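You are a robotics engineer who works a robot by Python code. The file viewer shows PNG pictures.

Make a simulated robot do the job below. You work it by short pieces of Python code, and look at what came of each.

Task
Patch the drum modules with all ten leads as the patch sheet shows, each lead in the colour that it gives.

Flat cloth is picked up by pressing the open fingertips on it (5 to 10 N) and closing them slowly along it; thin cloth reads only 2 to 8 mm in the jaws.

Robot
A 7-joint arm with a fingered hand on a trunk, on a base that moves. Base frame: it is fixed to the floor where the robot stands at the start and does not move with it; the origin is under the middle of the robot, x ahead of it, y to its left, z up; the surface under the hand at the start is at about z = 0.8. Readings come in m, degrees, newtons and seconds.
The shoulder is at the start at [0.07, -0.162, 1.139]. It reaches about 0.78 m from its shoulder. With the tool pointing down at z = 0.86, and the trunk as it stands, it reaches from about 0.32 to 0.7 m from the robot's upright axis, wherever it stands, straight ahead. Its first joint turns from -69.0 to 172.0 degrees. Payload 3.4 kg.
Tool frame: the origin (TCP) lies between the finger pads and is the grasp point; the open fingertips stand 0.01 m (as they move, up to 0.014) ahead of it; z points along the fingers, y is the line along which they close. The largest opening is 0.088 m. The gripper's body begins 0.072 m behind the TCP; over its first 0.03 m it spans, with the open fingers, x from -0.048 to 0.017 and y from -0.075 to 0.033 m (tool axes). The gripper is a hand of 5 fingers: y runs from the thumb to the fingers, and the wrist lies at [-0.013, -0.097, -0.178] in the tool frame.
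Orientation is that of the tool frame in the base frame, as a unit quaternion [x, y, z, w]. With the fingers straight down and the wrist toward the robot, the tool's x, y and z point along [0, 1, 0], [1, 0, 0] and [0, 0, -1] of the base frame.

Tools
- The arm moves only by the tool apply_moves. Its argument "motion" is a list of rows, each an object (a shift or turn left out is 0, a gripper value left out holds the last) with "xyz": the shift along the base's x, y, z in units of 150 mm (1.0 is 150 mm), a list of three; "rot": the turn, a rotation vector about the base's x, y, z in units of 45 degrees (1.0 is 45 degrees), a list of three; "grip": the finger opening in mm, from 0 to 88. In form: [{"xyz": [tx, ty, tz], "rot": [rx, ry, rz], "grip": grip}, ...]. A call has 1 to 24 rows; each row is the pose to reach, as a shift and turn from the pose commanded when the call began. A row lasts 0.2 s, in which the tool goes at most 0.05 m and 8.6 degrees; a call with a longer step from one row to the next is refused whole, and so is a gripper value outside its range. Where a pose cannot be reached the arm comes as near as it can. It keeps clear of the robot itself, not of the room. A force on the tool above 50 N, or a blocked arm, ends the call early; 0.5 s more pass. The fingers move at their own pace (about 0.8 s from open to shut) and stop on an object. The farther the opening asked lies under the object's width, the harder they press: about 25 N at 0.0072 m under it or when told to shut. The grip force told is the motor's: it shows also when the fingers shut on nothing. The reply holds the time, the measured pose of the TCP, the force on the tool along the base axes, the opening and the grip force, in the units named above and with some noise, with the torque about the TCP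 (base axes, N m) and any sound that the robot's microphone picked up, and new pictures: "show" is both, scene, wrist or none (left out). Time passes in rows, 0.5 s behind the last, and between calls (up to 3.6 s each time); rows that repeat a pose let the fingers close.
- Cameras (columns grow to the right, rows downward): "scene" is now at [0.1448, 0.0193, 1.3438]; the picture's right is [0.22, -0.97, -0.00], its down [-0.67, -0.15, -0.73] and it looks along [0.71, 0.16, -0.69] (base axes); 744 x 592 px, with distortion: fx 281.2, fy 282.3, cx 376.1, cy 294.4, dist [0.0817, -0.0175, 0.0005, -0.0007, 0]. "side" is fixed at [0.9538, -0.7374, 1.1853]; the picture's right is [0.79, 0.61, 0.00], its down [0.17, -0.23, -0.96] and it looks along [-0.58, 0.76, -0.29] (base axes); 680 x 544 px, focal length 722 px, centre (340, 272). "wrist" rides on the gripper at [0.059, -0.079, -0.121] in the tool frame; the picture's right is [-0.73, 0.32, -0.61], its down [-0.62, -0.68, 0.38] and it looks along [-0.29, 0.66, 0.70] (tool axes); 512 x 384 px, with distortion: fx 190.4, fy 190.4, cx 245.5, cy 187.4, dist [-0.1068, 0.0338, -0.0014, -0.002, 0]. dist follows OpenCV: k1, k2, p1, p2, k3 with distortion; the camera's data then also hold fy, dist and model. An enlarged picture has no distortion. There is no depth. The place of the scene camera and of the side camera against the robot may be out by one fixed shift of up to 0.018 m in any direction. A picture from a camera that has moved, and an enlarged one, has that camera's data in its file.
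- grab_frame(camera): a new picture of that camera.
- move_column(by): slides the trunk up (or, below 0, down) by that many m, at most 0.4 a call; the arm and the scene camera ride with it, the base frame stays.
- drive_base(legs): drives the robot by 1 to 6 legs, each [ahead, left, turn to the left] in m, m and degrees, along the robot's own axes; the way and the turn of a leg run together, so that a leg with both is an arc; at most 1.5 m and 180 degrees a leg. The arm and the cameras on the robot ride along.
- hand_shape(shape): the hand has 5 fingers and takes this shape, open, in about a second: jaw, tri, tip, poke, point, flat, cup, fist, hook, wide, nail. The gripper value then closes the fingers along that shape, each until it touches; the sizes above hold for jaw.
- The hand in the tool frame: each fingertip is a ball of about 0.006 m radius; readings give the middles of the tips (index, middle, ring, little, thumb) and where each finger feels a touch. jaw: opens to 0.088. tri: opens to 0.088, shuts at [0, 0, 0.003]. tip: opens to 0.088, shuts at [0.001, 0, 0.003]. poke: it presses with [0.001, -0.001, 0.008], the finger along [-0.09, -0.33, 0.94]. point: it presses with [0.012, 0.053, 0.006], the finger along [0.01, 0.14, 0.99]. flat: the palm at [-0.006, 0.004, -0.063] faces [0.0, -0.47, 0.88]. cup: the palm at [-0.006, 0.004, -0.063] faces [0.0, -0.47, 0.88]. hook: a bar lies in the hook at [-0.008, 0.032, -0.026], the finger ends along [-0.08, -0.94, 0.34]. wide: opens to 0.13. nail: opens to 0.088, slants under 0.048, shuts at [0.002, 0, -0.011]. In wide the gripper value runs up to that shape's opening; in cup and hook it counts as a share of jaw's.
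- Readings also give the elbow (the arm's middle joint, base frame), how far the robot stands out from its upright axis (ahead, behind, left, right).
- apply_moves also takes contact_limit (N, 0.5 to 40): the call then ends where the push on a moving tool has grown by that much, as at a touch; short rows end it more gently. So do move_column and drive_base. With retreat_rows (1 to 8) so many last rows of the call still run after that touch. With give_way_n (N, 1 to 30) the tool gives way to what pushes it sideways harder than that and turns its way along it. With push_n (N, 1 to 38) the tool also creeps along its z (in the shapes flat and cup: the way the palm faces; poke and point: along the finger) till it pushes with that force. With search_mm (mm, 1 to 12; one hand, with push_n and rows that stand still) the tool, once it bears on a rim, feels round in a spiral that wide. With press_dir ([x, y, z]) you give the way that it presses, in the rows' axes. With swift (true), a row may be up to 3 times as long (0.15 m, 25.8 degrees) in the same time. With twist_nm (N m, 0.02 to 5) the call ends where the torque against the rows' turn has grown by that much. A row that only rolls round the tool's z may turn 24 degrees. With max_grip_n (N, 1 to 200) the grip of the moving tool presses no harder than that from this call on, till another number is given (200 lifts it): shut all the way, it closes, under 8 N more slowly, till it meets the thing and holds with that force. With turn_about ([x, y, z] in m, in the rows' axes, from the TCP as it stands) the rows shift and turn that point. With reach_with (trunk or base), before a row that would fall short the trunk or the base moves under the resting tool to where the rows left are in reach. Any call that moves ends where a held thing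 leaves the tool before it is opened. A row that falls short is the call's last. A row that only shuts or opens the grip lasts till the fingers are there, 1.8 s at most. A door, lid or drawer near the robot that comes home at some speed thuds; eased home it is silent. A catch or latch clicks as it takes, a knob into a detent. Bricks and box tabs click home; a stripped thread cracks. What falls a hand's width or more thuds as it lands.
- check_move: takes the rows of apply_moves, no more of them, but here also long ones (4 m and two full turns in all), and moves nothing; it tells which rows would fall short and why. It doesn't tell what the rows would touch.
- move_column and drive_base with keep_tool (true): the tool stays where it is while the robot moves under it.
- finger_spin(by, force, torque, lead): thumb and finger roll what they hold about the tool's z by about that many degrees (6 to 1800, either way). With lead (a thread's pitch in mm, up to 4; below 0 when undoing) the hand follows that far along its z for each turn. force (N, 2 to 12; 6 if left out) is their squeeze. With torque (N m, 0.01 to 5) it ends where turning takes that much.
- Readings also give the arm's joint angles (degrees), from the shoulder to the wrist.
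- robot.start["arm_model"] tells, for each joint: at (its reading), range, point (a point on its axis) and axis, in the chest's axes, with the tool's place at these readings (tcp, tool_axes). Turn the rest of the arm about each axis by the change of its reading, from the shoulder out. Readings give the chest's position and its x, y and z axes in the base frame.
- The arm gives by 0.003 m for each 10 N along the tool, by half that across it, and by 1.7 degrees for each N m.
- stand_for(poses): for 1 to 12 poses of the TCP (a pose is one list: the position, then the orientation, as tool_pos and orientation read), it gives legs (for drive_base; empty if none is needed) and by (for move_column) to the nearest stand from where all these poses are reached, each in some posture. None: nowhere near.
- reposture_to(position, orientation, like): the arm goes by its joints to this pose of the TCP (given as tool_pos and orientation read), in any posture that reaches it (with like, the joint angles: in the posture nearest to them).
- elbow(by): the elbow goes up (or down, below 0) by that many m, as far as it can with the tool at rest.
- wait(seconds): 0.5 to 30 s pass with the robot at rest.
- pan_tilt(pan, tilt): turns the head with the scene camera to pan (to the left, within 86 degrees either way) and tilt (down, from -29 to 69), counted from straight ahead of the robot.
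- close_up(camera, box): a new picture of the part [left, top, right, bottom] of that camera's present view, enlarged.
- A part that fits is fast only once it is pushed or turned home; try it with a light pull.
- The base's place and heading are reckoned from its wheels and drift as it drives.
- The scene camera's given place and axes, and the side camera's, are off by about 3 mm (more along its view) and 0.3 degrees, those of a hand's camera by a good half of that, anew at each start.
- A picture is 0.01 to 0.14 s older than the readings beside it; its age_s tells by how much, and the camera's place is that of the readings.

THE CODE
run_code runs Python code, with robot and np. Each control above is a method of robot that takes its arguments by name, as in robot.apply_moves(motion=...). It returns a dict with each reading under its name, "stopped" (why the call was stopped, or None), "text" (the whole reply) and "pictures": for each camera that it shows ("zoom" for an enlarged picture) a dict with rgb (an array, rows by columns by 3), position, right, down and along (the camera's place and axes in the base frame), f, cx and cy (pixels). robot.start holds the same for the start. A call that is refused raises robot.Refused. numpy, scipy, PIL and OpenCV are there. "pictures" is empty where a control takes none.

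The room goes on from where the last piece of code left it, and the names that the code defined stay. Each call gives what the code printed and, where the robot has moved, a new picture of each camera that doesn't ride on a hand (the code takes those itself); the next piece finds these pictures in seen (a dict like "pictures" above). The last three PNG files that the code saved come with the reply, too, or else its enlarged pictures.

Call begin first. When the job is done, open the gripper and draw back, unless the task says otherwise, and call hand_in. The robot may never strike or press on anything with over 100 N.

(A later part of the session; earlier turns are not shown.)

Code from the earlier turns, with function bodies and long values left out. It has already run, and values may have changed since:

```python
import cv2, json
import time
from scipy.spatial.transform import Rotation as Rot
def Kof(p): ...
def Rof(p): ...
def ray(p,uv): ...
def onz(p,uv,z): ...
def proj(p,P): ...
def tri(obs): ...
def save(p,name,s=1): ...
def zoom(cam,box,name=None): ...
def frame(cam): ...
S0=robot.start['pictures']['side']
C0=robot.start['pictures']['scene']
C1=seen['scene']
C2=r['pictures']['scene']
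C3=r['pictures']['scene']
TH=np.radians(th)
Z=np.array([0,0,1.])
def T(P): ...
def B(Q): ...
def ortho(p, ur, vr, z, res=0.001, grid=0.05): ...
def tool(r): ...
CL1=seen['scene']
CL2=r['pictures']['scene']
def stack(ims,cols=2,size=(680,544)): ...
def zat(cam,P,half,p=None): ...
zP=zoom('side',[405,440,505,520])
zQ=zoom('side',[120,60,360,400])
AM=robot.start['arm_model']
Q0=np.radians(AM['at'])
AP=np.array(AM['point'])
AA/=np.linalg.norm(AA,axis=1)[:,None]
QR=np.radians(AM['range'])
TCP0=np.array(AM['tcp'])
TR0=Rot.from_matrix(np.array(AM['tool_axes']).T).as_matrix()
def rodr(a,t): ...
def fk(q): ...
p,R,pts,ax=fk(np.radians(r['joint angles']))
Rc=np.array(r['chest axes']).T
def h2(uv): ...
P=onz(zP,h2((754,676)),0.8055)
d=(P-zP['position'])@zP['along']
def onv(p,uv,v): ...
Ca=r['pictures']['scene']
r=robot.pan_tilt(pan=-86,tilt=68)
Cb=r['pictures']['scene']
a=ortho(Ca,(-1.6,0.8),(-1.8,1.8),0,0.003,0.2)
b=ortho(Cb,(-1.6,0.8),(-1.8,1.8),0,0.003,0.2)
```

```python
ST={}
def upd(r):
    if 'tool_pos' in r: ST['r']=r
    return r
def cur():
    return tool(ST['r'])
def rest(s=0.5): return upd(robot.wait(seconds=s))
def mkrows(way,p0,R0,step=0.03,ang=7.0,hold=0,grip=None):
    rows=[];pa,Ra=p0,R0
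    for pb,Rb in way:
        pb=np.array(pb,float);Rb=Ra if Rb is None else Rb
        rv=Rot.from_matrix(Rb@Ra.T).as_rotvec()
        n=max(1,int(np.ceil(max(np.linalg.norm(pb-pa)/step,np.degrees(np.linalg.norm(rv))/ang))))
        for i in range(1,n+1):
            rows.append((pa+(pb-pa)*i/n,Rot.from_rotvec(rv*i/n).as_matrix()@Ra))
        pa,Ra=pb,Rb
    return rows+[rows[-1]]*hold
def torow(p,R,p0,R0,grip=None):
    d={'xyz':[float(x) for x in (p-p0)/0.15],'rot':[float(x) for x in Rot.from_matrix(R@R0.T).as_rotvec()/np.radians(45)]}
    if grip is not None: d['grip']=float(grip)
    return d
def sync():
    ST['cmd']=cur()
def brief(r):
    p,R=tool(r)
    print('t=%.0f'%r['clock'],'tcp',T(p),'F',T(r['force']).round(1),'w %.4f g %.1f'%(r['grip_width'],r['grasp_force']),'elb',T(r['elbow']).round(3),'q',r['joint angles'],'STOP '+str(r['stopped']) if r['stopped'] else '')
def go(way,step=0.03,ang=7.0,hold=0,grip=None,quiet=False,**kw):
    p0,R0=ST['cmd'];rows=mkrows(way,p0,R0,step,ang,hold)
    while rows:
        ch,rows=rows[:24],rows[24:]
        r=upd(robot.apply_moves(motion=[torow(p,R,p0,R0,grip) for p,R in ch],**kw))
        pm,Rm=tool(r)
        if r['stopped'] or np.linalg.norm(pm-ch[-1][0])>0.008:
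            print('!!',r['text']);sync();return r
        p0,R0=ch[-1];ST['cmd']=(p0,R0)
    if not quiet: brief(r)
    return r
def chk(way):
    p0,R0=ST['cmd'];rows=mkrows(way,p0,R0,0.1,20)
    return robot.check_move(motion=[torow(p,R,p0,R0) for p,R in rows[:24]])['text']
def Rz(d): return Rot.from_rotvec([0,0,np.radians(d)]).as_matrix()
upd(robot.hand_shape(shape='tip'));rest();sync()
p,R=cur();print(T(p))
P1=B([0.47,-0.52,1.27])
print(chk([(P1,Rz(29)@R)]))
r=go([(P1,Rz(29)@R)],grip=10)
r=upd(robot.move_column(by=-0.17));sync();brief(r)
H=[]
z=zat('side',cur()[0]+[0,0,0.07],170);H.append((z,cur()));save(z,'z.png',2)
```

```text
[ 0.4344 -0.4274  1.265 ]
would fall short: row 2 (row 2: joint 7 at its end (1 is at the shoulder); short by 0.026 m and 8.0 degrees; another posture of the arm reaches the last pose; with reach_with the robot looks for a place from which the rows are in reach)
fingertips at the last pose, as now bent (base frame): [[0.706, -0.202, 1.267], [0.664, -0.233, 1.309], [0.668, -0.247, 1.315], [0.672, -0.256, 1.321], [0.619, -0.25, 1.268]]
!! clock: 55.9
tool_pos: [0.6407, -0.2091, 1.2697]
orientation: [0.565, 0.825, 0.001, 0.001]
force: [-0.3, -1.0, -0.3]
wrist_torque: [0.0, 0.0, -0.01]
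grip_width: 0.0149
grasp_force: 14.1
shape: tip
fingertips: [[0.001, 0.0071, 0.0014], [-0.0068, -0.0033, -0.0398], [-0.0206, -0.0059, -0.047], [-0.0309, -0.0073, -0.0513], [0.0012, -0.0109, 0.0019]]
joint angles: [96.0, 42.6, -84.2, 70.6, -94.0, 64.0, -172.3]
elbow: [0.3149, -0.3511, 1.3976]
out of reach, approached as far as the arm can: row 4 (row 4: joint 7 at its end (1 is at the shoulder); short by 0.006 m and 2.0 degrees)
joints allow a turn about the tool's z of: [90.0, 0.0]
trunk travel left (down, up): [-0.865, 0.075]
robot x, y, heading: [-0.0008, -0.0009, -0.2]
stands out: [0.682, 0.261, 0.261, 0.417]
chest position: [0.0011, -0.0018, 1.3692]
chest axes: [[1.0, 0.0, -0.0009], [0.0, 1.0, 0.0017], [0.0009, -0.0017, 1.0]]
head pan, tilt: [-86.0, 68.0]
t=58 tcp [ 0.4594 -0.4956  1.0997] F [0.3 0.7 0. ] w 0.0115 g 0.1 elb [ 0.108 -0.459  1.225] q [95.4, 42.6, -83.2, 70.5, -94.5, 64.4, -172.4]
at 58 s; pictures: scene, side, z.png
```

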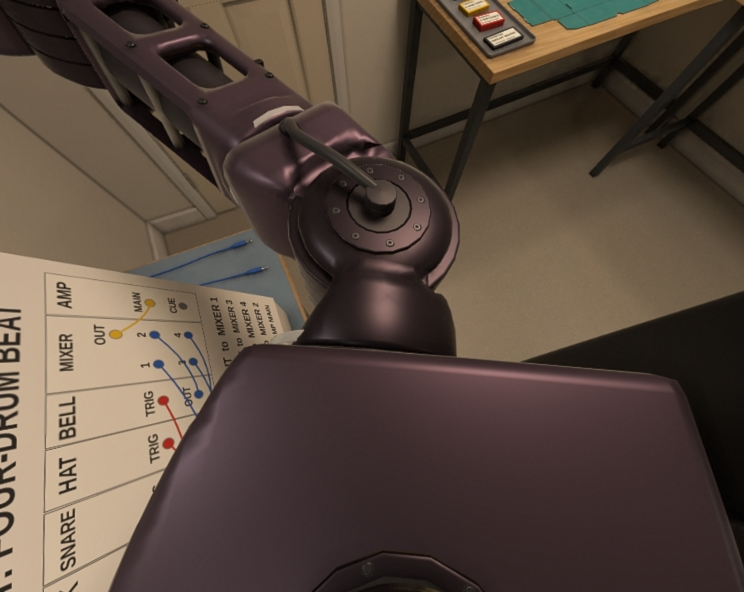

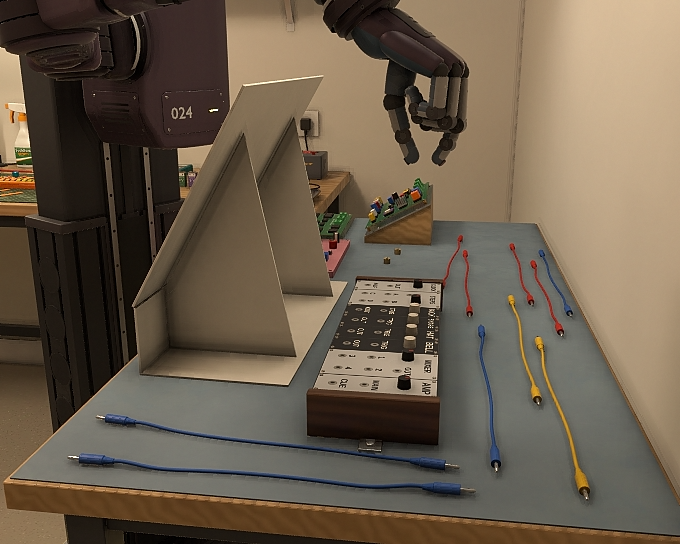

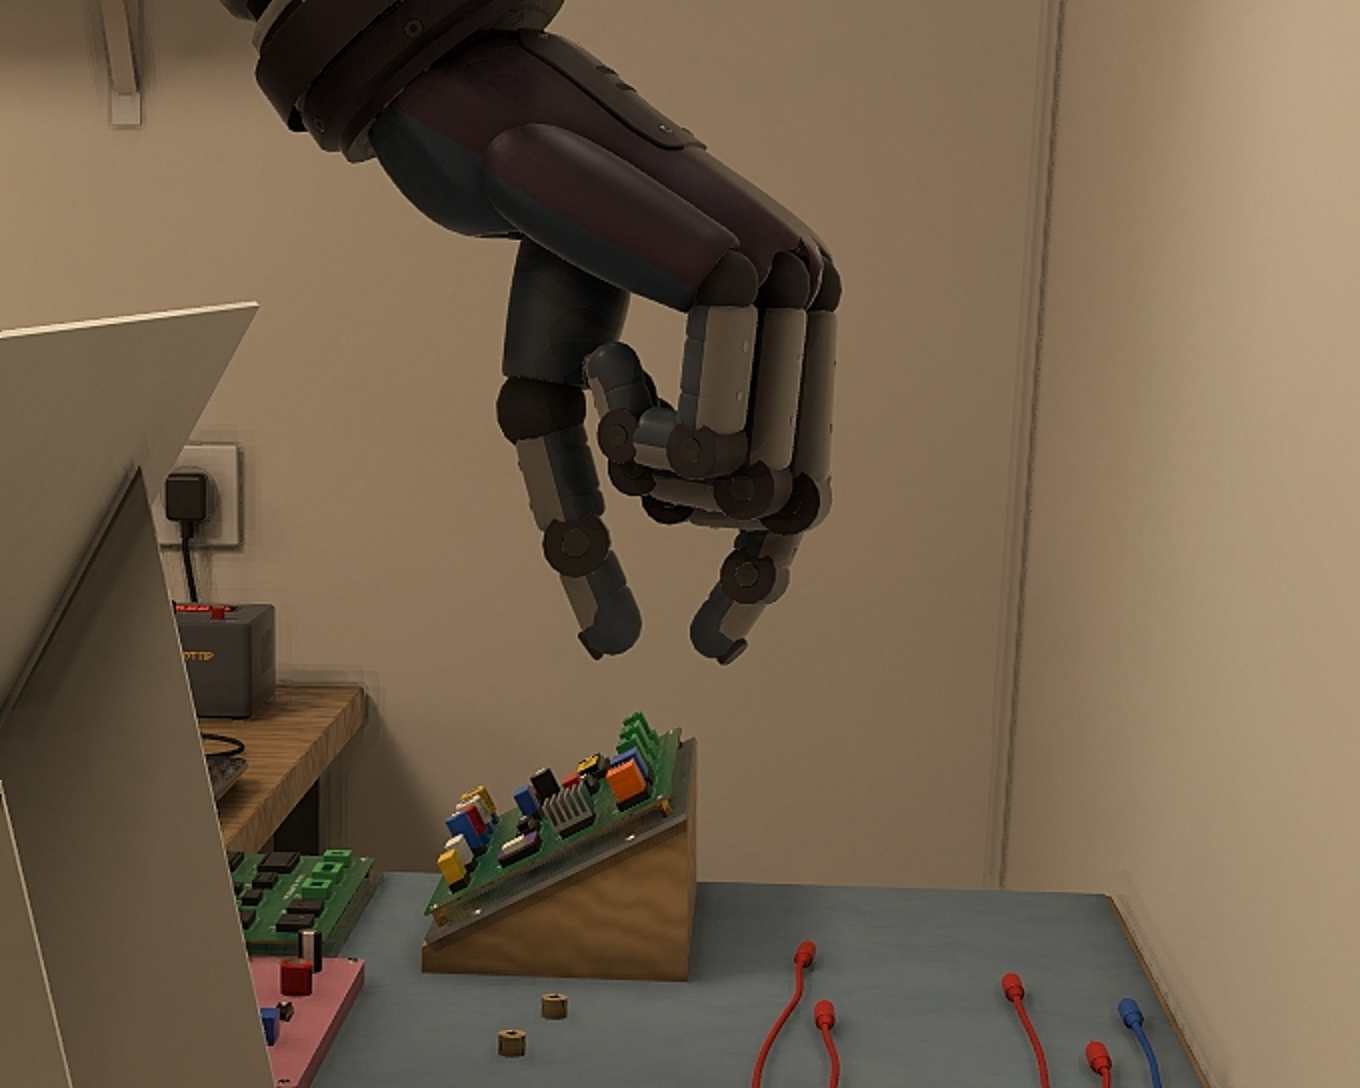

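```python
def ik(p,R,q,swv=None,it=60):
    # chest frame; damped least squares from q
    q=np.array(q,float)
    for k in range(it):
        pc,Rc,pts,ax=fk(q)
        e=np.r_[p-pc,0.2*Rot.from_matrix(R@Rc.T).as_rotvec()]
        J=np.r_[np.cross(ax,pc-pts).T,0.2*ax.T]
        if np.linalg.norm(e)<1e-5: break
        dq=J.T@np.linalg.solve(J@J.T+1e-5*np.eye(6),e)
        dq*=min(1,0.3/np.abs(dq).max());q=q+dq
    return q,np.linalg.norm(e)
r=upd(robot.pan_tilt(pan=-20,tilt=20))
z=zat('scene',cur()[0]+[0,0,0.07],90);H.append((z,cur()));save(z,'z.png',1.5)
r=upd(robot.move_column(by=0.1));sync()
p,R=cur()
W=[(B([0.36,-0.56,1.17]),Rz(-75)@R)]
print(chk(W))
```

```text
every row is in reach
fingertips at the last pose, as now bent (base frame): [[0.595, -0.322, 1.168], [0.58, -0.316, 1.21], [0.567, -0.322, 1.218], [0.559, -0.326, 1.223], [0.581, -0.304, 1.169]]
at 62 s; pictures: scene, side, z.png
```

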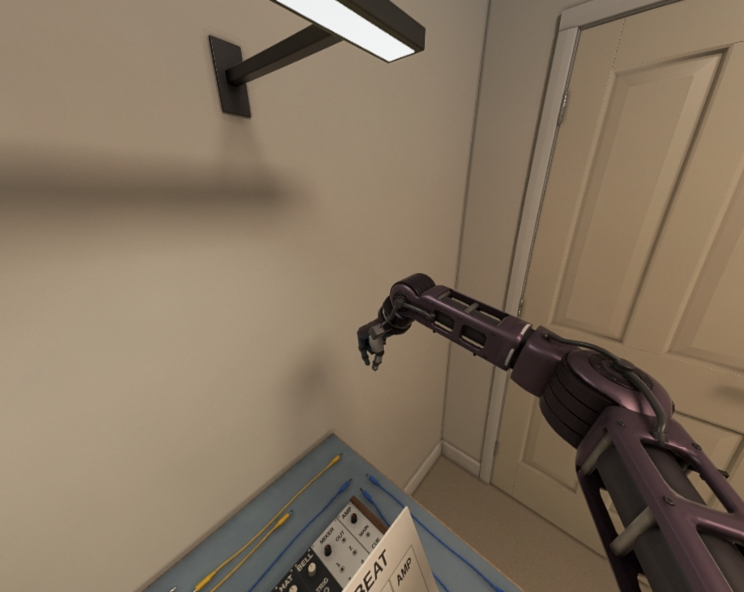

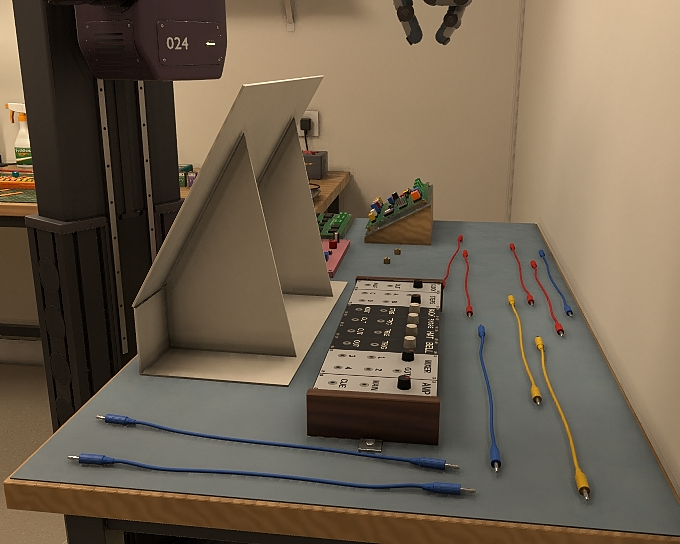

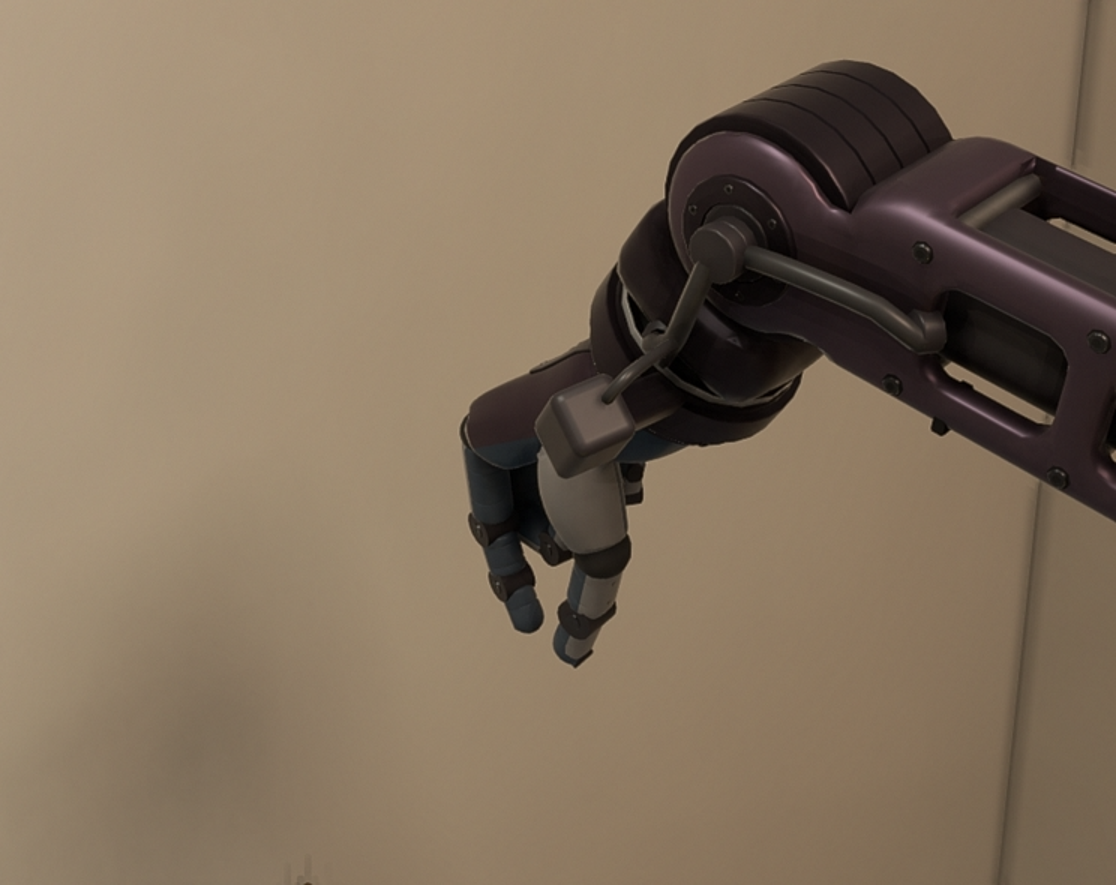

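```python
r=go(W)
p,R=ST['cmd']
r=go([(p+[0,0,-0.09],R)],hold=1)
z=zat('side',cur()[0]+[0,0,0.06],170);H.append((z,cur()))
def toolview(z,pose,plane,val,rng=((-0.1,0.08),(-0.15,0.03)),res=0.00025):
    p,R=pose
    a=np.arange(rng[0][0],rng[0][1],res);b=np.arange(rng[1][0],rng[1][1],res);aa,bb=np.meshgrid(a,b)
    L=np.c_[np.full(aa.size,val),aa.ravel(),bb.ravel()] if plane=='x' else np.c_[aa.ravel(),np.full(aa.size,val),bb.ravel()]
    c=(L@R.T+p-z['position'])@Rof(z).T
    im=cv2.remap(z['rgb'],(c[:,0]/c[:,2]*z['f']+z['cx']).reshape(aa.shape).astype('f4'),(c[:,1]/c[:,2]*z.get('fy',z['f'])+z['cy']).reshape(aa.shape).astype('f4'),cv2.INTER_CUBIC)
    im=(255*(im/255.)**0.6).astype('u1');ov=im.copy()
    for t in np.arange(-200,200,10):
        x=int(round((t/1000-rng[0][0])/res));y=int(round((t/1000-rng[1][0])/res))
        cv2.line(ov,(x,0),(x,2000),(255,255,255),1);cv2.line(ov,(0,y),(2000,y),(255,255,255),1)
        for I in (im,ov): cv2.putText(I,str(t),(x-10,12),0,0.35,(0,255,0),1);cv2.putText(I,str(t),(0,y+4),0,0.35,(0,255,0),1)
    return cv2.addWeighted(im,0.8,ov,0.2,0)
print([((h[0]['position']-h[1][0])@h[1][1]) for h in H])
save(np.hstack([toolview(*H[0],'x',-0.01),toolview(*H[2],'y',0.02)]),'h.png')
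```

```text
t=65 tcp [ 0.3621 -0.5586  1.1729] F [-1.1 -0.1  0.6] w 0.0115 g 0.1 elb [ 0.078 -0.456  1.388] q [116.0, 44.5, -121.8, 85.3, -108.4, 80.2, -85.5] 
t=66 tcp [ 0.3608 -0.5602  1.0796] F [0.5 0.4 0.8] w 0.0115 g 0.1 elb [ 0.093 -0.46   1.356] q [107.5, 43.3, -127.2, 85.7, -114.0, 71.1, -76.4] 
[array([-0.6041,  0.1002, -0.085 ]), array([ 0.3325, -0.3923, -0.3499]), array([ 0.0466,  0.5576, -0.1051])]
at 66 s; pictures: scene, side, h.png
```

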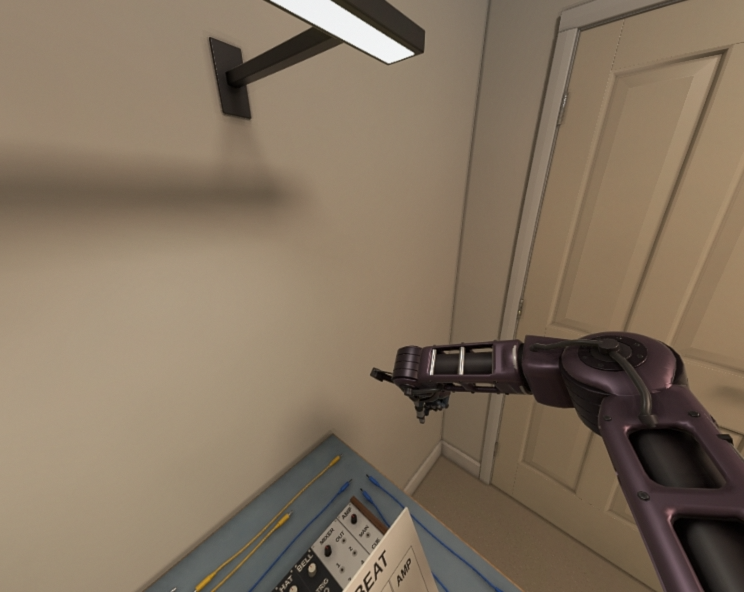

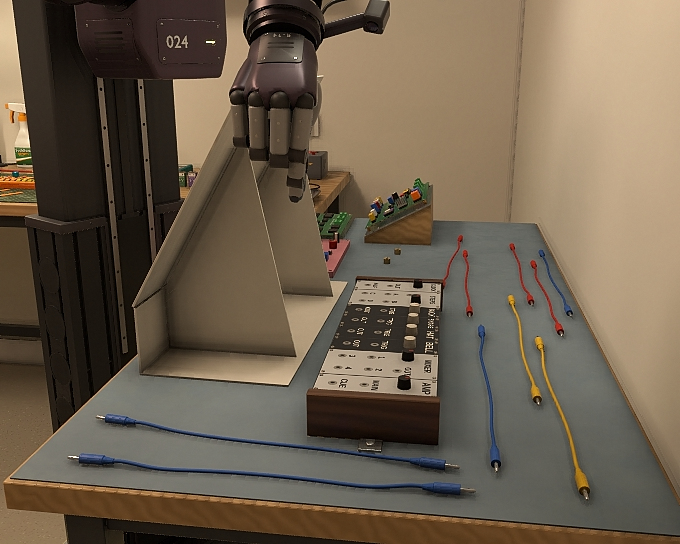

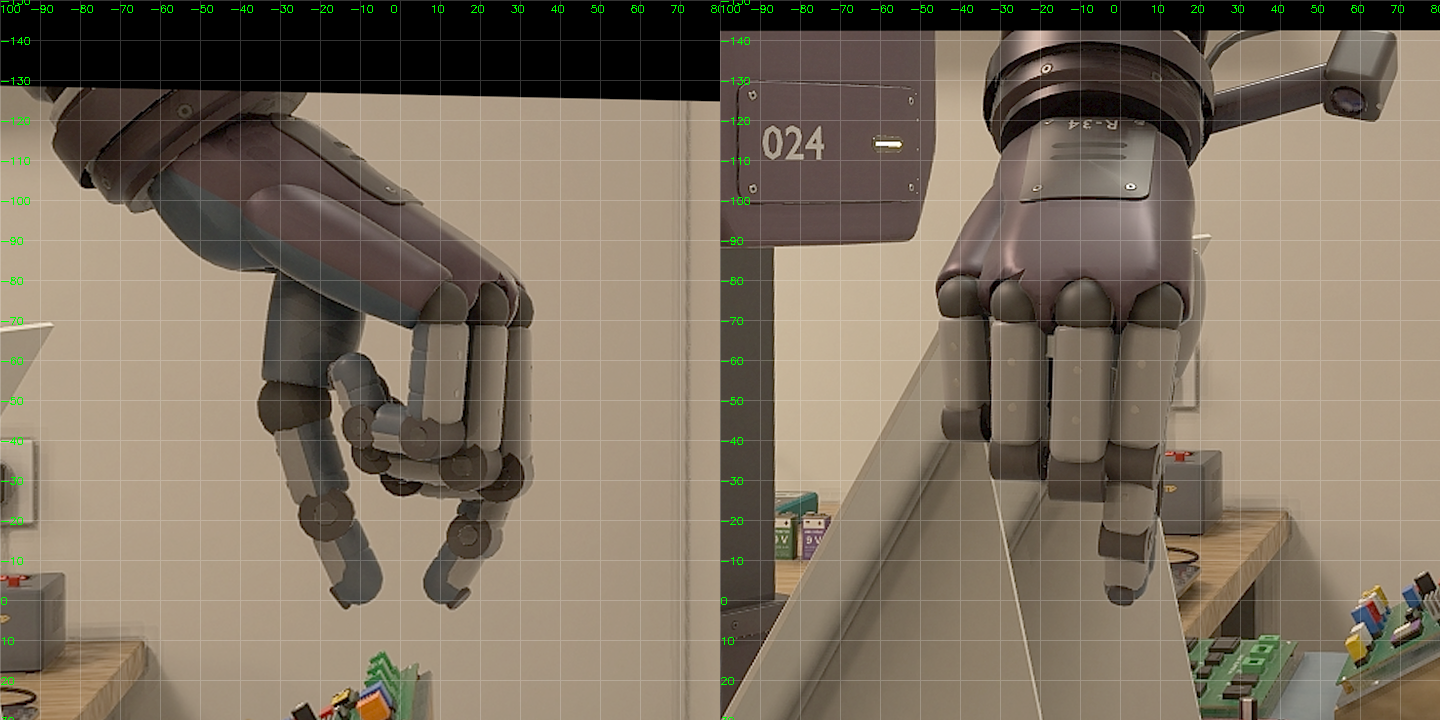

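```python
print('right table near corner',T(tri([(C2,(588,328)),(C3,(467,160))])[0]),'far',T(tri([(C2,(526,227)),(C3,(395,62))])[0]))
print('room corner',T(onz(C2,(288,325),0)),T(onz(C1,(595,345),0)))
# hand up and in
p,R=ST['cmd']
r=go([(p+[0,0,0.12],R),(B([0.30,-0.42,1.27]),Rz(35)@R)])
r=upd(robot.move_column(by=0.08));sync()
def legto(u,v,hd):
    x,y,h=ST['r']['robot x, y, heading'];d=B([u,v,0])[:2]-[x,y];h=np.radians(h)
    return [float(d@[np.cos(h),np.sin(h)]),float(d@[-np.sin(h),np.cos(h)]),float(hd+np.degrees(TH)-np.degrees(h))]
def where():
    x,y,h=ST['r']['robot x, y, heading'];return T([x,y,0])[:2],h-np.degrees(TH)
l=legto(-0.45,-0.1,-29.2);l[2]=0
r=upd(robot.drive_base(legs=[l,[0,0,20]]));sync();print(r['stopped'],where(),r['stands out'])
r=upd(robot.pan_tilt(pan=-10,tilt=50));Cd=r['pictures']['scene']
```

```text
right table near corner [-0.6789 -0.7686  0.7917] far [-0.6691 -1.3632  0.8267]
room corner [ 0.6985 -1.3893  0.    ] [ 0.6556 -1.4189  0.    ]
t=69 tcp [ 0.2997 -0.419   1.2721] F [ 0.4 -0.9 -0.3] w 0.0115 g 0.0 elb [-0.021 -0.442  1.456] q [146.6, 53.8, -128.1, 120.1, -95.1, 75.7, -101.0] 
None (array([-0.4484, -0.0968]), np.float64(-9.439578035173007)) [0.501, 0.261, 0.261, 0.474]
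at 76 s; pictures: scene, side
```

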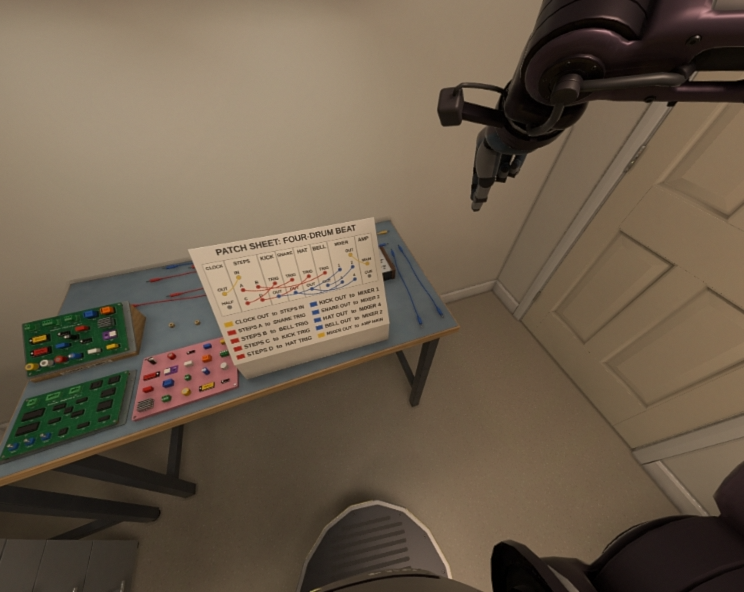

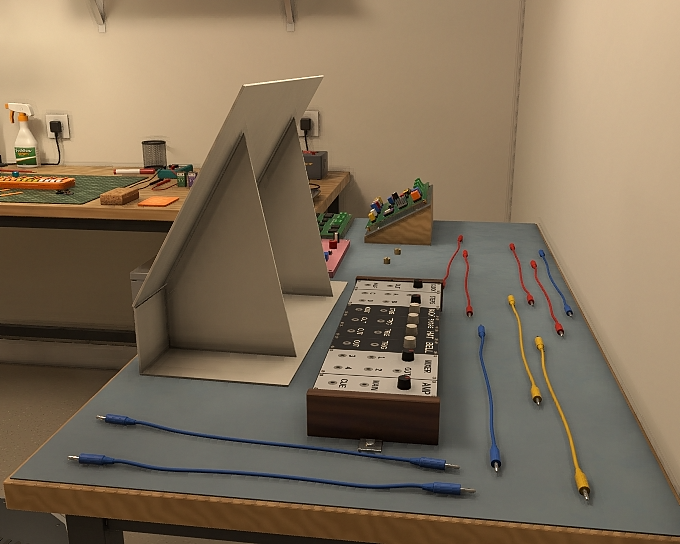

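```python
z=zoom('scene',[185,210,405,385]);save(z,'z.png',1.5)
print('leg foot',T(onz(Cd,(414,405),0)))
def drive(pts,**kw):
    for (u,v,hd) in pts:
        l=legto(u,v,hd)
        if abs(l[2])>0.5 and np.hypot(l[0],l[1])>0.005:
            r=upd(robot.drive_base(legs=[[l[0],l[1],0],[0,0,l[2]]],**kw))
        else: r=upd(robot.drive_base(legs=[l],**kw))
        sync();print(r['stopped'],where(),r['stands out'])
        if r['stopped']: break
    return r
r=drive([(-0.27,-0.55,10),(-0.1,-0.92,60)])
r=upd(robot.pan_tilt(pan=0,tilt=52));Ce=r['pictures']['scene']
```

```text
leg foot [ 0.1232 -0.5072  0.    ]
None (array([-0.2632, -0.546 ]), np.float64(10.86042196482699)) [0.501, 0.261, 0.261, 0.474]
None (array([-0.0995, -0.9218]), np.float64(61.060421964826986)) [0.501, 0.261, 0.261, 0.473]
at 86 s; pictures: scene, side, z.png
```

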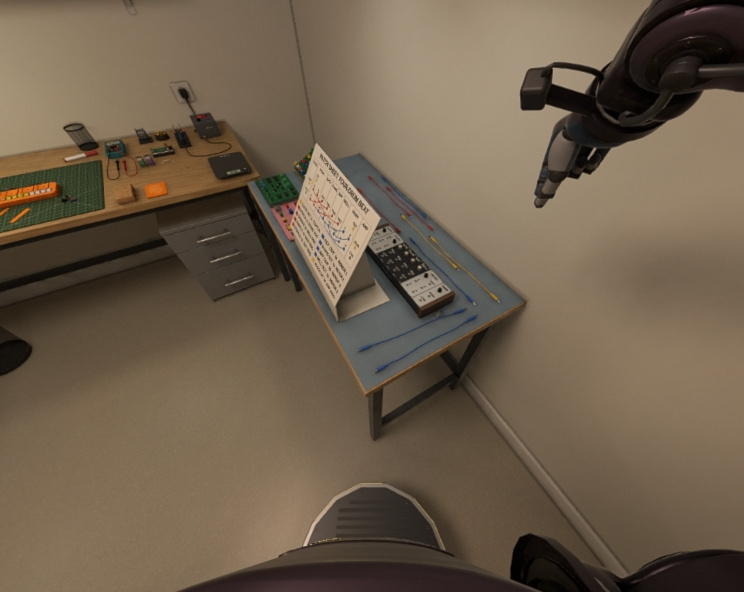

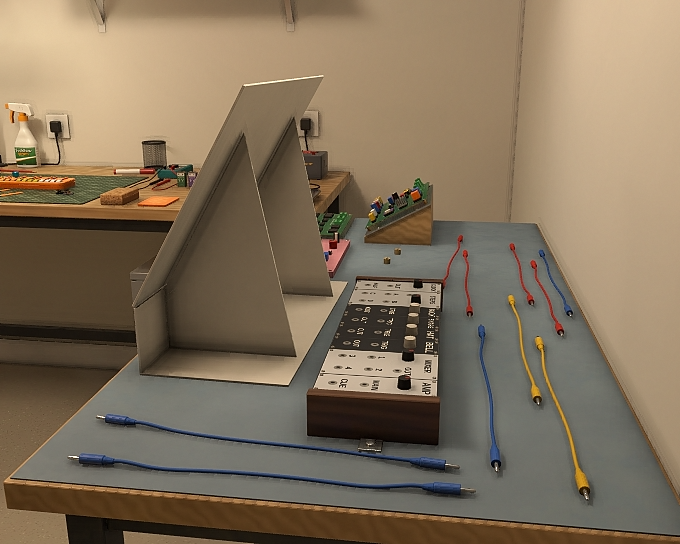

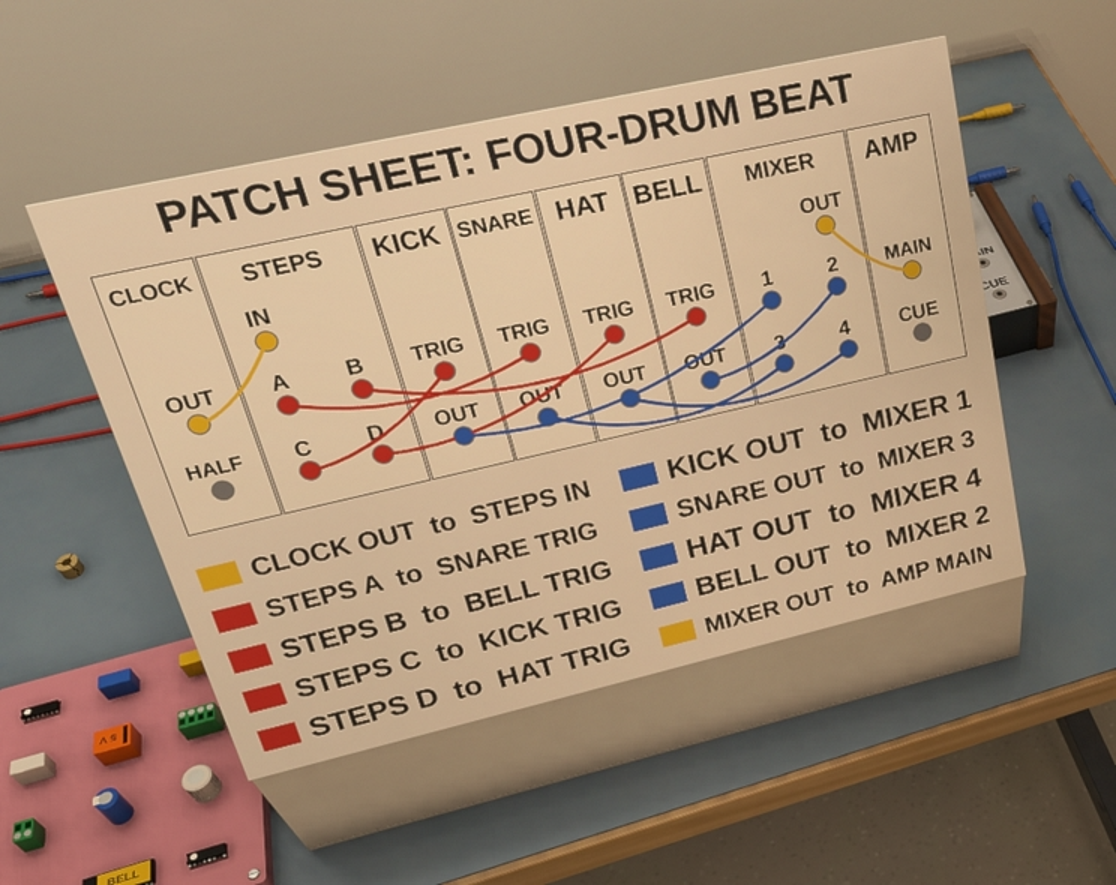

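```python
SH=AP[1].copy();WR=AP[5].copy()
WT=TR0.T@(WR-TCP0);print('wrist in tool',WT)
def sp1(a,u,v):
    u=u-a*(a@u);v=v-a*(a@v);return np.arctan2(a@np.cross(u,v),u@v)
def dec3(a1,a2,a3,R):
    t=R@a3;c=a1@a2
    al=(c*(a2@a3)-a1@t)/(c*c-1);be=(c*(a1@t)-a2@a3)/(c*c-1);n=np.cross(a1,a2)
    g2=(1-al*al-be*be-2*al*be*c)/(n@n)
    if g2<0: g2=0
    out=[]
    for s in(1,-1):
        z=al*a1+be*a2+s*np.sqrt(g2)*n
        t2=sp1(a2,a3,z);t1=sp1(a1,z,t)
        R3=(rodr(a1,t1)@rodr(a2,t2)).T@R
        t3=sp1(a3,a2,R3@a2);out.append((t1,t2,t3))
    return out
_q4=np.radians(np.arange(14,150,0.25))
_W4=np.array([AP[3]+rodr(AA[3],q-Q0[3])@(WR-AP[3])-SH for q in _q4]);_d4=np.linalg.norm(_W4,axis=1)
_i=_d4.argmax();print('max reach',_d4.max(),np.degrees(_q4[_i]),_d4[-1])
_q4,_d4=_q4[_i:],_d4[_i:]
def wrap(x): return (x+np.pi)%(2*np.pi)-np.pi
def iks(p,R,swivels):
    # chest frame; swivel 0 = elbow down, +90 = elbow to the right of the shoulder-wrist line, 180 = up
    w=p+R@WT-SH;d=np.linalg.norm(w)
    if d>_d4[0] or d<_d4[-1]: return []
    q4=np.interp(-d,-_d4,_q4);R4=rodr(AA[3],q4-Q0[3])
    w0=AP[3]+R4@(WR-AP[3])-SH;n0=w0/np.linalg.norm(w0);e0=AP[3]-SH;e0=e0-n0*(e0@n0);e0/=np.linalg.norm(e0)
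    F0=np.c_[n0,e0,np.cross(n0,e0)];n=w/d
    dn=-Z+n*n[2];dn/=np.linalg.norm(dn);rt=np.cross(dn,n)
    out=[]
    for s in swivels:
        e=np.cos(np.radians(s))*dn+np.sin(np.radians(s))*rt
        Rs=np.c_[n,e,np.cross(n,e)]@F0.T
        for a in dec3(AA[0],AA[1],AA[2],Rs):
            qa=wrap(np.array(a)+Q0[:3])
            if np.any(qa<QR[:3,0]) or np.any(qa>QR[:3,1]): continue
            for b in dec3(AA[4],AA[5],AA[6],(Rs@R4).T@R@TR0.T):
                qb=wrap(np.array(b)+Q0[4:])
                if np.any(qb<QR[4:,0]) or np.any(qb>QR[4:,1]) or q4>QR[3,1]: continue
                out.append((s,np.r_[qa,q4,qb],SH+Rs@(AP[3]-SH)))
    return out
# obstacles in table frame (side camera's world)
_s=[]
for a in np.linspace(0,1,22):
    top=np.array([0.257,-0.334,1.154])*(1-a)+np.array([0.273,0.085,1.153])*a;low=np.array([0.108,-0.327,0.893])*(1-a)+np.array([0.124,0.095,0.893])*a
    for b in np.linspace(0,1,16): _s.append(top*(1-b)+low*b)
    for z in (0.81,0.83,0.85,0.87): _s.append([low[0],low[1],z])
for v,du in((-0.24,0),(0.014,0.01)):
    for z in np.arange(0.8,1.1,0.015):
        ub=0.29+du-(z-0.8)*0.195
        for u in np.arange(ub,max(0.11,0.108+(z-0.893)*0.57),-0.03): _s.append([u,v,z])
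from scipy.spatial import cKDTree
SHEET=cKDTree(np.array(_s))
def boxd(P,lo,hi):
    d=np.maximum(np.maximum(np.array(lo)-P,P-np.array(hi)),0);return np.linalg.norm(d,axis=-1)
def envd(P):
    return np.min([SHEET.query(P)[0],0.70-P[:,0],boxd(P,[0.075,-0.562,0.7],[0.70,0.65,0.8]),boxd(P,[0.34,-0.445,0.8],[0.482,-0.028,0.853]),boxd(P,[0.35,-0.5,1.69],[0.46,0.7,1.76]),boxd(P,[0.1,0.365,0.8],[0.46,0.62,0.93])],axis=0)
def armpts(S,E,W,p,R):
    P=[S+(E-S)*a for a in np.linspace(0,1,9)]+[E+(W-E)*a for a in np.linspace(0.12,1,8)]
    r=[0.06]*2+[0.048]*5+[0.055]*2+[0.045]*2+[0.04]*5+[0.048]
    for l,rr in [((-0.013,-0.064,-0.134),0.042),((-0.012,-0.03,-0.1),0.035),((-0.012,0.005,-0.075),0.034),((0.062,-0.086,-0.129),0.016)]:
        P.append(p+R@np.array(l));r.append(rr)
    return np.array(P),np.array(r)
def Rins(hd,al=35):
    # tool orientation in the table frame for inserting; hd = heading of the hand's axis
    a=np.radians(al);w=np.array([-0.013*np.cos(a)-0.178*np.sin(a),-0.097]);off=np.degrees(np.arctan2(-w[1],-w[0]))
    t=np.radians(hd+off);h=np.array([np.cos(t),np.sin(t),0]);y=np.array([np.sin(t),-np.cos(t),0]);d=-Z
    return np.c_[h*np.cos(a)-d*np.sin(a),y,h*np.sin(a)+d*np.cos(a)]
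def Rpick(pd,al=35):
    # pin along heading pd; al = angle from tool z to the pin, toward -x (al>90: leaning the other way; al<0: pin toward +x)
    a=np.radians(abs(al));t=np.radians(pd);p=np.array([np.cos(t),np.sin(t),0]);d=-Z
    z=p*np.cos(a)+d*np.sin(a);x=(-p*np.sin(a)+d*np.cos(a))*np.sign(al)
    return np.c_[x,np.cross(z,x),z]
SWV=np.arange(0,201,10)
def sols(stand,zc,p,R,swv=SWV):
    c=np.array([stand[0],stand[1],zc]);Rc=Rz(stand[2]);out=[]
    for s,q,E in iks(Rc.T@(p-c),Rc.T@R,swv):
        P,r=armpts(c+Rc@SH,c+Rc@E,p+R@WT,p,R)
        cl=(envd(P)-r)[:-1].min()
        L=(P-c)@Rc
        selfc=min((boxd(L,[-0.07,-0.1,-0.16],[0.11,0.1,0.1])-r)[5:].min(),(boxd(L,[-0.2,-0.13,-1],[-0.05,0.13,0.2])-r)[5:].min(),(boxd(L,[0.0,-0.07,0.1],[0.17,0.07,0.28])-r)[5:].min())
        m=np.degrees(np.minimum(q-QR[:,0],QR[:,1]-q).min())
        out.append((s,np.degrees(q),cl,selfc,m))
    return out
def best(stand,p,R,zs=np.arange(1.05,1.451,0.05)):
    b=None
    for zc in zs:
        for s,q,cl,sc,m in sols(stand,zc,p,R,np.arange(0,201,20)):
            sco=min(cl/0.04,sc/0.03,m/15,(q[3]-15)/20,1.5)
            if b is None or sco>b[0]: b=(round(sco,2),round(zc,2),s,q.round(0),round(cl,3),round(m))
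    return b
JT={'CLK_OUT':(0.399,-0.0615),'HALF':(0.365,-0.0615),'A':(0.399,-0.1015),'C':(0.365,-0.1015),'IN':(0.431,-0.1015),'B':(0.399,-0.1355),'D':(0.365,-0.1355),
'K_T':(0.399,-0.174),'K_O':(0.365,-0.174),'S_T':(0.399,-0.215),'S_O':(0.365,-0.215),'H_T':(0.399,-0.256),'H_O':(0.365,-0.256),'B_T':(0.399,-0.297),'B_O':(0.365,-0.297),
'M1':(0.399,-0.3355),'M3':(0.365,-0.3355),'M2':(0.399,-0.3695),'M4':(0.365,-0.3695),'M_O':(0.431,-0.3695),'MAIN':(0.399,-0.4095),'CUE':(0.365,-0.4095)}
JT={k:np.array([*v,0.8487]) for k,v in JT.items()}
t0=time.time()
tests={'insCLK':(JT['CLK_OUT']+[0,0,.03],Rins(85)),'insC':(JT['C']+[0,0,.02],Rins(88)),'insHO':(JT['H_O']+[0,0,.02],Rins(88)),'insMAIN':(JT['MAIN']+[0,0,.02],Rins(85)),
'pk(.57,0,55)':(np.array([.57,0,.806]),Rpick(55)),'pk(.57,-.2,55)':(np.array([.57,-.2,.806]),Rpick(55)),'pk(.55,-.2,80)':(np.array([.55,-.2,.806]),Rpick(80)),'pk(.62,-.5,-90)':(np.array([.62,-.5,.806]),Rpick(-90)),'pk(.5,-.52,0)':(np.array([.5,-.52,.806]),Rpick(0)),
'v(.6,-.1)':(np.array([.6,-.1,.806]),Rpick(-90,90)),'v(.6,0.03)':(np.array([.6,0.03,.806]),Rpick(-90,110))}
for st in [(-0.03,-0.25,30),(-0.03,-0.25,60),(0.15,-0.8,130),(0.27,-0.8,100),(-0.1,-0.7,80)]:
    print(st)
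    for k,(p,R) in tests.items(): print('   ',k,best(st,p,R))
print(time.time()-t0)
```

```text
wrist in tool [-0.0126 -0.0969 -0.1779]
max reach 0.5727112213449504 14.0 0.2089265541382444
(-0.03, -0.25, 30)
    insCLK (np.float64(1.16), np.float64(1.35), np.int64(100), array([  50.,   40., -101.,   86.,   -8.,  -15.,  124.]), np.float64(0.046), 46)
    insC (np.float64(0.91), np.float64(1.15), np.int64(80), array([ 39.,  59., -63., 127.,  43., -43.,  73.]), np.float64(0.036), 17)
    insHO (np.float64(0.91), np.float64(1.2), np.int64(60), array([-24.,  42.,  13., 124.,  72., -58.,  11.]), np.float64(0.036), 20)
    insMAIN (np.float64(0.91), np.float64(1.1), np.int64(80), array([ 122.,  124., -123.,  115.,  111.,  -60.,   -8.]), np.float64(0.036), 21)
    pk(.57,0,55) (np.float64(-0.5), np.float64(1.05), np.int64(80), array([  68.,   36.,  -75.,   64.,  130.,  -44., -137.]), np.float64(-0.02), 34)
    pk(.57,-.2,55) (np.float64(0.47), np.float64(1.2), np.int64(100), array([ 49.,  50., -79.,  51., -21.,  58.,   0.]), np.float64(0.019), 23)
    pk(.55,-.2,80) (np.float64(-0.09), np.float64(1.05), np.int64(120), array([  89.,   52., -122.,   57.,   -7.,   80.,   -3.]), np.float64(-0.004), 1)
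    pk(.62,-.5,-90) (np.float64(0.62), np.float64(1.25), np.int64(120), array([  53.,   49., -103.,   56.,   19.,  -68.,   66.]), np.float64(0.025), 13)
    pk(.5,-.52,0) (np.float64(0.62), np.float64(1.35), np.int64(200), array([  24.,   49., -137.,   31.,   99.,   70.,  -41.]), np.float64(0.025), 10)
    v(.6,-.1) (np.float64(0.35), np.float64(1.3), np.int64(140), array([  68.,    9., -142.,   36., -115.,   32.,  -78.]), np.float64(0.015), 5)
    v(.6,0.03) (np.float64(-0.69), np.float64(1.15), np.int64(40), array([ 52.,   9., -43.,  54.,  13., -59.,  70.]), np.float64(-0.028), 22)
(-0.03, -0.25, 60)
    insCLK (np.float64(1.16), np.float64(1.3), np.int64(120), array([  7.,  76., -61., 109., -31., -23., 150.]), np.float64(0.046), 22)
    insC (np.float64(0.91), np.float64(1.3), np.int64(120), array([-26.,  71., -30., 113., -35., -20., 143.]), np.float64(0.036), 29)
    insHO (np.float64(0.91), np.float64(1.25), np.int64(180), array([  13.,   98., -103.,  116.,  -91.,  -46., -155.]), np.float64(0.036), 17)
    insMAIN (np.float64(0.91), np.float64(1.3), np.int64(80), array([-52.,  20.,  57.,  79., 109., -67., -49.]), np.float64(0.036), 14)
    pk(.57,0,55) (np.float64(-0.12), np.float64(1.25), np.int64(160), array([  61.,   50., -140.,   44.,   61.,   56.,  -31.]), np.float64(-0.005), 7)
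    pk(.57,-.2,55) (np.float64(-0.06), np.float64(1.25), np.int64(180), array([  44.,   66., -136.,   44.,   59.,   76.,  -39.]), np.float64(-0.002), 5)
    pk(.55,-.2,80) (np.float64(-0.78), np.float64(1.1), np.int64(140), array([-56.,  93.,   3.,  62.,   5.,  80., -21.]), np.float64(-0.031), 1)
    pk(.62,-.5,-90) (np.float64(0.62), np.float64(1.3), np.int64(180), array([  34.,   62., -127.,   46., -137.,   47.,  -83.]), np.float64(0.025), 20)
    pk(.5,-.52,0) (np.float64(0.62), np.float64(1.3), np.int64(180), array([-43.,  52., -41.,  36.,  68.,  71., -38.]), np.float64(0.025), 10)
    v(.6,-.1) (np.float64(1.17), np.float64(1.35), np.int64(140), array([  54.,   47., -121.,   52., -144.,   33.,  -53.]), np.float64(0.047), 20)
    v(.6,0.03) (np.float64(0.92), np.float64(1.3), np.int64(140), array([  65.,   40., -130.,   51.,   27.,  -25.,  152.]), np.float64(0.037), 17)
(0.15, -0.8, 130)
    insCLK (np.float64(1.16), np.float64(1.05), np.int64(80), array([-39.,  78.,  45.,  84.,  44., -59., 100.]), np.float64(0.046), 22)
    insC (np.float64(0.91), np.float64(1.05), np.int64(80), array([-48.,  73.,  52.,  98.,  40., -63., 106.]), np.float64(0.036), 18)
    insHO (np.float64(0.91), np.float64(1.15), np.int64(100), array([ 104.,  124., -130.,  127.,   14.,  -59.,  135.]), np.float64(0.036), 17)
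    insMAIN (np.float64(0.91), np.float64(1.4), np.int64(100), array([-50.,  16.,  18.,  94., -42., -28., 146.]), np.float64(0.036), 16)
    pk(.57,0,55) None
    pk(.57,-.2,55) (np.float64(0.47), np.float64(1.25), np.int64(200), array([  17.,   71., -125.,   44.,  120.,   59.,  -31.]), np.float64(0.019), 22)
    pk(.55,-.2,80) (np.float64(0.5), np.float64(1.05), np.int64(40), array([ -32.,   45.,   80.,   67.,   95.,  -73., -132.]), np.float64(0.02), 8)
    pk(.62,-.5,-90) (np.float64(0.62), np.float64(1.3), np.int64(200), array([  19.,   61., -128.,   36.,  -55.,   60., -100.]), np.float64(0.025), 19)
    pk(.5,-.52,0) (np.float64(0.62), np.float64(1.45), np.int64(180), array([-18.,  30., -57.,  45., 151.,  71., -72.]), np.float64(0.025), 10)
    v(.6,-.1) None
    v(.6,0.03) None
(0.27, -0.8, 100)
    insCLK (np.float64(1.16), np.float64(1.05), np.int64(100), array([  93.,   38., -102.,   71.,   47.,  -61.,  125.]), np.float64(0.046), 20)
    insC (np.float64(0.91), np.float64(1.05), np.int64(100), array([  92.,   41., -103.,   85.,   43.,  -66.,  133.]), np.float64(0.036), 15)
    insHO (np.float64(0.91), np.float64(1.3), np.int64(20), array([  5.,  13., -15.,  97., -20., -61.,  97.]), np.float64(0.036), 20)
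    insMAIN (np.float64(0.91), np.float64(1.3), np.int64(20), array([-25.,  16., -14., 122., -30., -62., 105.]), np.float64(0.036), 19)
    pk(.57,0,55) (np.float64(-0.02), np.float64(1.05), np.int64(0), array([  68.,   24.,    9.,   15.,   44.,  -31., -117.]), np.float64(0.019), 13)
    pk(.57,-.2,55) (np.float64(0.47), np.float64(1.35), np.int64(160), array([  44.,   30., -136.,   26.,  119.,   38.,  -51.]), np.float64(0.019), 11)
    pk(.55,-.2,80) (np.float64(0.5), np.float64(1.05), np.int64(160), array([-54., 131.,  -8.,  95., -84., -40., 130.]), np.float64(0.02), 12)
    pk(.62,-.5,-90) (np.float64(0.05), np.float64(1.35), np.int64(160), array([  49.,   27., -143.,   34.,  -73.,   80.,  -83.]), np.float64(0.025), 1)
    pk(.5,-.52,0) (np.float64(0.62), np.float64(1.45), np.int64(20), array([  -7.,   11.,  -40.,   50.,  116.,   71., -107.]), np.float64(0.025), 10)
    v(.6,-.1) None
    v(.6,0.03) None
(-0.1, -0.7, 80)
    insCLK (np.float64(1.16), np.float64(1.05), np.int64(0), array([ 65.,  23.,  10.,  43.,  15., -63.,  30.]), np.float64(0.046), 18)
    insC (np.float64(0.91), np.float64(1.05), np.int64(40), array([ 52.,  41., -19.,  68.,  41., -64.,  53.]), np.float64(0.036), 17)
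    insHO (np.float64(0.91), np.float64(1.05), np.int64(60), array([ 12.,  63.,   3., 106.,  53., -65.,  68.]), np.float64(0.036), 16)
    insMAIN (np.float64(0.91), np.float64(1.05), np.int64(60), array([-37.,  54.,  56., 120.,  65., -65.,  55.]), np.float64(0.036), 16)
    pk(.57,0,55) None
    pk(.57,-.2,55) None
    pk(.55,-.2,80) None
    pk(.62,-.5,-90) None
    pk(.5,-.52,0) (np.float64(0.62), np.float64(1.4), np.int64(180), array([  18.,   42., -115.,   30.,  140.,   51.,  -56.]), np.float64(0.025), 24)
    v(.6,-.1) None
    v(.6,0.03) None
3.8314449787139893
at 86 s; pictures: none, as the robot has not moved
```

```python
print('corner fr',T(onz(Ce,(365,393),0.8)),'br',T(onz(Ce,(526,303),0.8)),'leg',T(onz(Ce,(375,440),0)),T(onz(Ce,(453,389),0)))
print('rail',T(tri([(Cd,(412,385)),(Ce,(383,421))])[0]))
r=drive([(-0.1,-0.92,95),(0.15,-0.85,95)])
r=upd(robot.pan_tilt(pan=-20,tilt=52));Cf=r['pictures']['scene']
zf=zat('scene',B([0.41,-0.24,0.85]),90,Cf)
save(ortho(zf,(0.3,0.52),(-0.48,0.0),0.8487,0.0004),'o.png')
```

```text
corner fr [ 0.0691 -0.5545  0.8   ] br [ 0.6776 -0.5448  0.8   ] leg [ 0.1122 -0.5242  0.    ] [ 0.6125 -0.5111  0.    ]
rail [ 0.1693 -0.5016  0.161 ]
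None (array([-0.0988, -0.9218]), np.float64(96.06042196482699)) [0.501, 0.261, 0.261, 0.473]
None (array([ 0.149 , -0.8425]), np.float64(94.860421964827)) [0.501, 0.261, 0.261, 0.472]
at 93 s; pictures: scene, side, o.png
```

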